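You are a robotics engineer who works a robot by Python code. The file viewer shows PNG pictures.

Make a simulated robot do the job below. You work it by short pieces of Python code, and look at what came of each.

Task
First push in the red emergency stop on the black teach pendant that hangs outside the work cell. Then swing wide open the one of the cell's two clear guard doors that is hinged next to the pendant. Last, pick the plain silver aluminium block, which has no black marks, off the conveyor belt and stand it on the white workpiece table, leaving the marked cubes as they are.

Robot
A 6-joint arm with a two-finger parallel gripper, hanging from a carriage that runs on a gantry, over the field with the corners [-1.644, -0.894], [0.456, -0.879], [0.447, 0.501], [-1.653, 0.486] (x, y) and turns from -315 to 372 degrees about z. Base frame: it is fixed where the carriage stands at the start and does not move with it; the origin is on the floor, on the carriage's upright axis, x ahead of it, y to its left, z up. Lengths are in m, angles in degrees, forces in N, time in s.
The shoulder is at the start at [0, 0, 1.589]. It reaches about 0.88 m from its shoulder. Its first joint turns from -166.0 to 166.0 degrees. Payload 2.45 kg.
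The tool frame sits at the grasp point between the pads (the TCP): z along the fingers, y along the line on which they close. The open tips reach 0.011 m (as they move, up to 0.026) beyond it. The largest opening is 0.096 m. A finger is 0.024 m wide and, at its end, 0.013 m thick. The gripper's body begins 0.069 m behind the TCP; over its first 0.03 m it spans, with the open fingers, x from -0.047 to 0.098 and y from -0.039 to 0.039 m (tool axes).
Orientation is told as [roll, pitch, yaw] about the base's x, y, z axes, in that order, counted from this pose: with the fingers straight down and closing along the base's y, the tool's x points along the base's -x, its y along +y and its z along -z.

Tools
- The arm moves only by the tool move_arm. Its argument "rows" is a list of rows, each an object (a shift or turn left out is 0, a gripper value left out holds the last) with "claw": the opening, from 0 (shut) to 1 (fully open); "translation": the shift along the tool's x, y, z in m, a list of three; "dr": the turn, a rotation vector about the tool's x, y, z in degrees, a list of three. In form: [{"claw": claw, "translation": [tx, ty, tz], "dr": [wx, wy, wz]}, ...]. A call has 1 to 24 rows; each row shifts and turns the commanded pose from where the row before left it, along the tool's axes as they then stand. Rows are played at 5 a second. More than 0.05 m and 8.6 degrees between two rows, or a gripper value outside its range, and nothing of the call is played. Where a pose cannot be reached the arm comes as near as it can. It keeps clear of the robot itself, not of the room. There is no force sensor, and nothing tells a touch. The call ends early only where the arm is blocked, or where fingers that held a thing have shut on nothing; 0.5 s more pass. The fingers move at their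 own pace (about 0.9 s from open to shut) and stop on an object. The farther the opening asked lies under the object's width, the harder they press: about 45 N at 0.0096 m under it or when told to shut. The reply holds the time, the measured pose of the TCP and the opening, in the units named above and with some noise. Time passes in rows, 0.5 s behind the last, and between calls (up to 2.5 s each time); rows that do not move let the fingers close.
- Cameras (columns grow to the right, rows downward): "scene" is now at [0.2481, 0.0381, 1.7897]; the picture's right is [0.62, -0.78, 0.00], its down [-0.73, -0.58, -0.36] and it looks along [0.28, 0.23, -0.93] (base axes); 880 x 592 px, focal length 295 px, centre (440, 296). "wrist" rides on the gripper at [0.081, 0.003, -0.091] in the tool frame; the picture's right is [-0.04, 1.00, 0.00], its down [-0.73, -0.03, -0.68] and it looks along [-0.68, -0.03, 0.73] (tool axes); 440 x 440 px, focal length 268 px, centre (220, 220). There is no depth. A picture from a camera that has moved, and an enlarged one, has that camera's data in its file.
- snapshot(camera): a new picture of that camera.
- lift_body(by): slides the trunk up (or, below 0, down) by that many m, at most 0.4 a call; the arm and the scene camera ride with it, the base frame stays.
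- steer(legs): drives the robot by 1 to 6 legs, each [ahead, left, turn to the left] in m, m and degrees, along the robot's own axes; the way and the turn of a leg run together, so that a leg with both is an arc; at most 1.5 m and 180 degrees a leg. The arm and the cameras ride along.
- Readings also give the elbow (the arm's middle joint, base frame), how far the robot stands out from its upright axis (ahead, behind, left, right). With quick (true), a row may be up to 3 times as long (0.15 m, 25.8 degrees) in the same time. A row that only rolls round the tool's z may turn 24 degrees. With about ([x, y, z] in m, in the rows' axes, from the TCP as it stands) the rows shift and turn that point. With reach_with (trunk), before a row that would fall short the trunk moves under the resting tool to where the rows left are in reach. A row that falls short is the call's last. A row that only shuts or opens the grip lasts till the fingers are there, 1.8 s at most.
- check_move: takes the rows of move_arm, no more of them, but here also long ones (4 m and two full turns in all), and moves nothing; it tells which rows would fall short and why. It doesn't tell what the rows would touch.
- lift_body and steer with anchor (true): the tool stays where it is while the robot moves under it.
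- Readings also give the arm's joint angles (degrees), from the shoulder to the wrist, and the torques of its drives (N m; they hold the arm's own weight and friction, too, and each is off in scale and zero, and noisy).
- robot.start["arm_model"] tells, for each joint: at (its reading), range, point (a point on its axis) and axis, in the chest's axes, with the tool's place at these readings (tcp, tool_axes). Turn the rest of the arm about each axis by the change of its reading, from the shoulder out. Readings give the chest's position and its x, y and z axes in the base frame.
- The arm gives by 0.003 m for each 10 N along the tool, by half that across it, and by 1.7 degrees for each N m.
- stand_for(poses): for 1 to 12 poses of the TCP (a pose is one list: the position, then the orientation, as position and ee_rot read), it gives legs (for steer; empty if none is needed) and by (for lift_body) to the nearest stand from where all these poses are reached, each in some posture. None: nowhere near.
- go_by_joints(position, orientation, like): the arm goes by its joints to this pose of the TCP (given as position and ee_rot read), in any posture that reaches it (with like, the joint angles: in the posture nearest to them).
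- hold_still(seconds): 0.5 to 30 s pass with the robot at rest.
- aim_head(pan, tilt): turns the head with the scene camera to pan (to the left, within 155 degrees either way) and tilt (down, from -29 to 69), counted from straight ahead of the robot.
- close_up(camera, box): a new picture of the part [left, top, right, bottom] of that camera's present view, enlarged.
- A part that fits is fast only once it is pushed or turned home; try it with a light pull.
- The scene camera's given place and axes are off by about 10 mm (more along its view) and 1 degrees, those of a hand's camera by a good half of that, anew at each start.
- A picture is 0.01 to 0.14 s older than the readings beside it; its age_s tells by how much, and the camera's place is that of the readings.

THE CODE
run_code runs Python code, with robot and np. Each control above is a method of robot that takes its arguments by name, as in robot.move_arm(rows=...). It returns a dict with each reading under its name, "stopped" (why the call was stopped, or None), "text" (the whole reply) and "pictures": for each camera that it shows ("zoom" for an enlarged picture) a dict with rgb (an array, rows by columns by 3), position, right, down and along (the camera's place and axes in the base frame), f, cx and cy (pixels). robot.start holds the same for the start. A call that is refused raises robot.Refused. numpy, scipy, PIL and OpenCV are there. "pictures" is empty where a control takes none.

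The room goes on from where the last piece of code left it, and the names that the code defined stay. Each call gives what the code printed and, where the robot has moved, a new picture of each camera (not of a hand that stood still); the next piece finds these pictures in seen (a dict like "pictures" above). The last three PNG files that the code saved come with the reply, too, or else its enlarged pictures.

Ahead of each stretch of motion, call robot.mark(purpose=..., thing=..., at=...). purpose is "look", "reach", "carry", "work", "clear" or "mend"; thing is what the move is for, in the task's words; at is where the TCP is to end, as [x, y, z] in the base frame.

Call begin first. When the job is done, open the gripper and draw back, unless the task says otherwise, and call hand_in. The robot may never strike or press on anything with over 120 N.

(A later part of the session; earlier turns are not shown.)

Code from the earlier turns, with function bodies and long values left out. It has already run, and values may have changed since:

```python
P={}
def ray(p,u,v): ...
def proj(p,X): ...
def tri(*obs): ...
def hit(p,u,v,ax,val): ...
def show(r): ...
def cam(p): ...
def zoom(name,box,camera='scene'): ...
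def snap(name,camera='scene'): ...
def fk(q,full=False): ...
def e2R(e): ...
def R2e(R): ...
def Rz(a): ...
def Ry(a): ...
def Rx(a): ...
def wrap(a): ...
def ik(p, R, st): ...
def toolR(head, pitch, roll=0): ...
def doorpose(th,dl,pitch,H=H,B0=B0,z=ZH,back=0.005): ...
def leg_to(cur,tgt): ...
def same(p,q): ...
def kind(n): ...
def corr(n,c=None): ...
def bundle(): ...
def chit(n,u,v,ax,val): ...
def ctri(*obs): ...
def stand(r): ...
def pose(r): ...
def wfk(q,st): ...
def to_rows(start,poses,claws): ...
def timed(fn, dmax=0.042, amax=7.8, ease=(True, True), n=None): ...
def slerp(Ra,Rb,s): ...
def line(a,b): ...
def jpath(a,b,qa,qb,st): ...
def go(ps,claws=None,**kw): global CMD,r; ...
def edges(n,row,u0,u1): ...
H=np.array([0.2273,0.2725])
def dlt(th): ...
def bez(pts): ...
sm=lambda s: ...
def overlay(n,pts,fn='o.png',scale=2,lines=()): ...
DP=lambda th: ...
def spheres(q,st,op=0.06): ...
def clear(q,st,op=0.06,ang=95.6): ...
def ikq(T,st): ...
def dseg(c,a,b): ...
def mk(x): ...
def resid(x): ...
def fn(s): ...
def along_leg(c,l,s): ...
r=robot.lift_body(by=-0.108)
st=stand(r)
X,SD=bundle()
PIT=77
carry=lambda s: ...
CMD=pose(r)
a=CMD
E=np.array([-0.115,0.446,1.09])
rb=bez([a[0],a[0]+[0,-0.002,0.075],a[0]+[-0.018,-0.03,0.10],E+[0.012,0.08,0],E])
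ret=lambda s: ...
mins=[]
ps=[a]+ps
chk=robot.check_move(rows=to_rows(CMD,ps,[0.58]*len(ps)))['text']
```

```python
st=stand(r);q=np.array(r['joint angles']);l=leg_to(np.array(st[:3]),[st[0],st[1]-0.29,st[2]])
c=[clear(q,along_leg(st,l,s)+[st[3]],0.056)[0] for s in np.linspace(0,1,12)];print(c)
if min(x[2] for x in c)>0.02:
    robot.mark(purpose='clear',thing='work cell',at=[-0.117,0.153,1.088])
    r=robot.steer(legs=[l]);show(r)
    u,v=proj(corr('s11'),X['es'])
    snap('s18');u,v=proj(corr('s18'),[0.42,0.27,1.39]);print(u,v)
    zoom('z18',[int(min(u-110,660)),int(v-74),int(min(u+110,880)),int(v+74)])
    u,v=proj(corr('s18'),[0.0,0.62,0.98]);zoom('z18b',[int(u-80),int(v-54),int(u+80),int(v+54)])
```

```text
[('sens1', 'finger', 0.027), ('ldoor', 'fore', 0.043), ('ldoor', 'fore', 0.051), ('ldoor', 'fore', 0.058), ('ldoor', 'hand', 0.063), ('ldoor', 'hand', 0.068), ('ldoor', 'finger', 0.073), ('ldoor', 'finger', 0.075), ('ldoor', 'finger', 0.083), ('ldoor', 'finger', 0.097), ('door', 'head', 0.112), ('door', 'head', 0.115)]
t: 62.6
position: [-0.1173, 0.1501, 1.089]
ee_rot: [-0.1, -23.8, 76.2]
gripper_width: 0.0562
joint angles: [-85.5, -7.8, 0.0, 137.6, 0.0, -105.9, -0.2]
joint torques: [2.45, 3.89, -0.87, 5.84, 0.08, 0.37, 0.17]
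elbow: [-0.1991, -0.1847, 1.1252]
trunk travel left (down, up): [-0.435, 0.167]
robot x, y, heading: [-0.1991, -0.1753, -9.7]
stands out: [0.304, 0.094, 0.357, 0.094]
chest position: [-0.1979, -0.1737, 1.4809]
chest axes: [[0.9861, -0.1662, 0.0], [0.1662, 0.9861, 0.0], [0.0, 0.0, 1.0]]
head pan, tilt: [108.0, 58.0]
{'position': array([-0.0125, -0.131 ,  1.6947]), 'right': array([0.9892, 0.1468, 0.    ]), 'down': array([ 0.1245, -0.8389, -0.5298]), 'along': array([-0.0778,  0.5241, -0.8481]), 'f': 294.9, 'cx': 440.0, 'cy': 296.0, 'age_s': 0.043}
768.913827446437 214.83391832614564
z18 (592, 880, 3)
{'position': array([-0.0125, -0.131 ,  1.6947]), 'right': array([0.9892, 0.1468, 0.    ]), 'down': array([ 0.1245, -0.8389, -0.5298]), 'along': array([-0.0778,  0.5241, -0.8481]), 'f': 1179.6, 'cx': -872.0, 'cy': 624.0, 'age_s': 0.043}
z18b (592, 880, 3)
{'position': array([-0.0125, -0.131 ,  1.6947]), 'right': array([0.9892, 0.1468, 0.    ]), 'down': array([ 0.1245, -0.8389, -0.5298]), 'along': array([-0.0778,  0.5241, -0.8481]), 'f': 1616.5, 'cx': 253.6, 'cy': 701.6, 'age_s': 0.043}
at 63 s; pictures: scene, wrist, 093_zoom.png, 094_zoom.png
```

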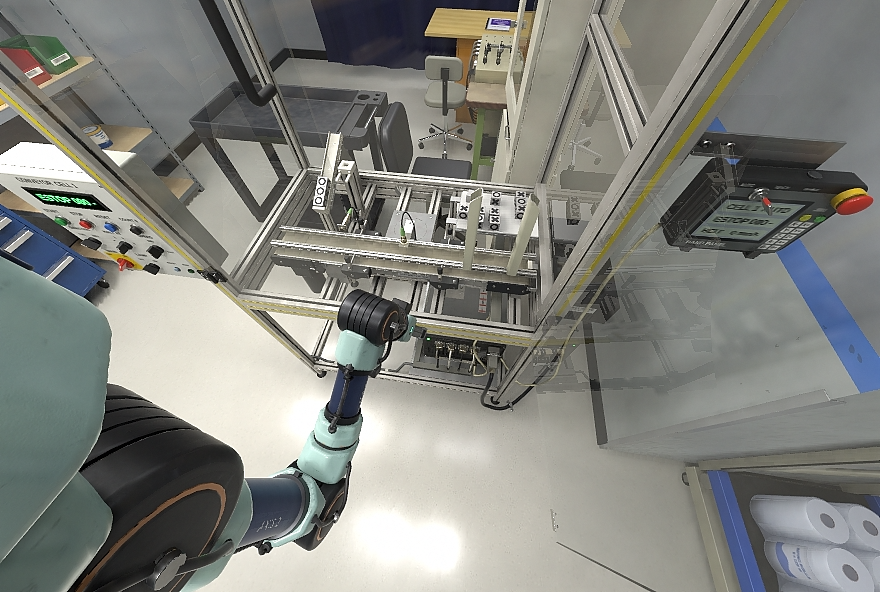

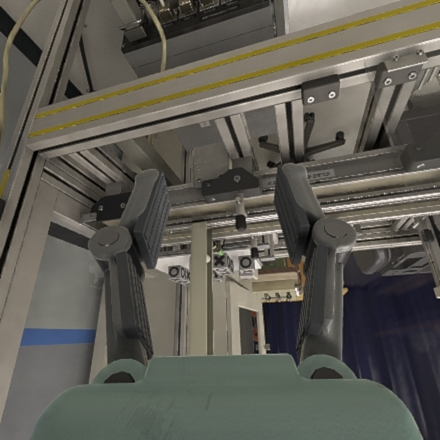

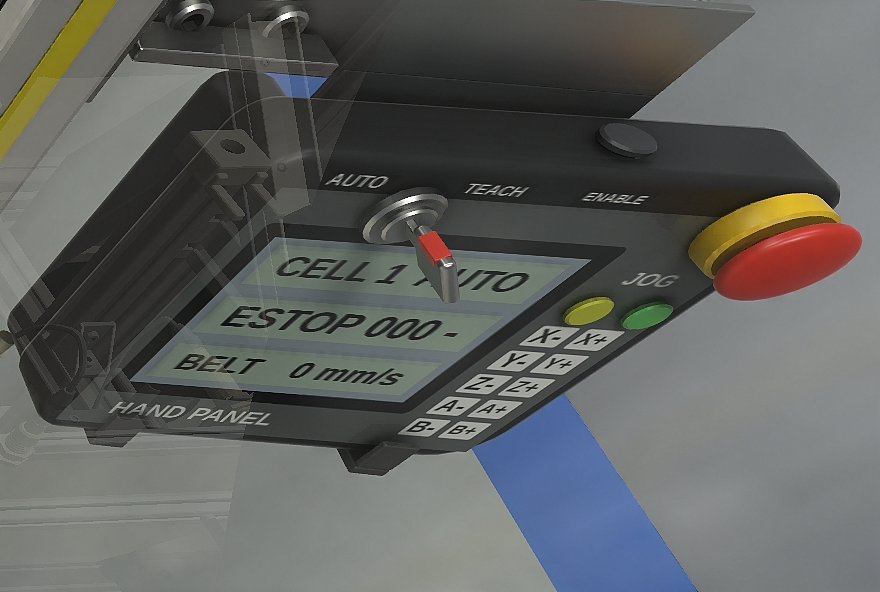

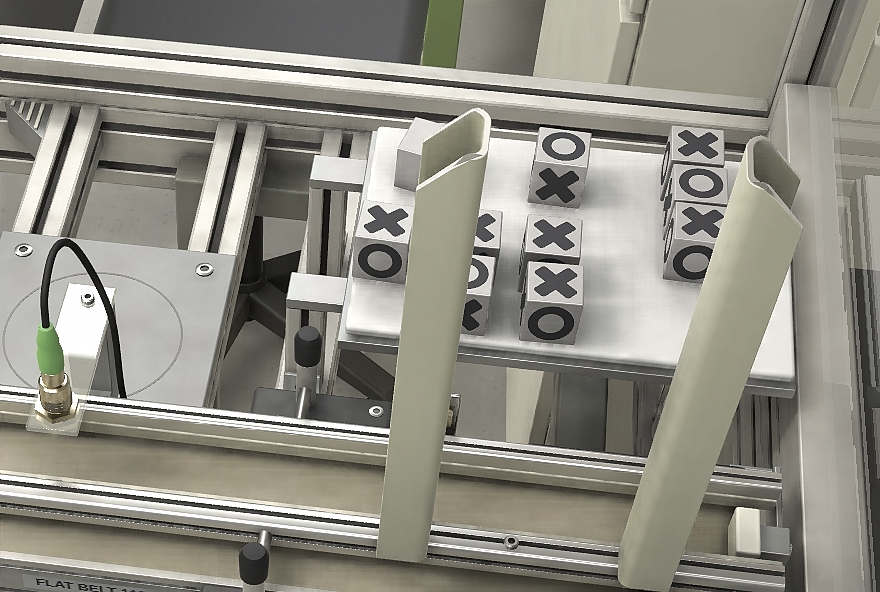

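```python
c=chit('s18',557,543,2,0.866);d=c[:2]-H;d0=np.array([-0.247,0.283])-H
print(c,np.linalg.norm(d),(np.degrees(np.arctan2(d[1],d[0])-np.arctan2(d0[1],d0[0])))%360)
```

```text
[ 0.2674 -0.1994  0.866 ] 0.4736399625981 96.12824390261159
at 63 s; pictures: none, as the robot has not moved
```

Request:
hand_in()

```text
Handed in.
```

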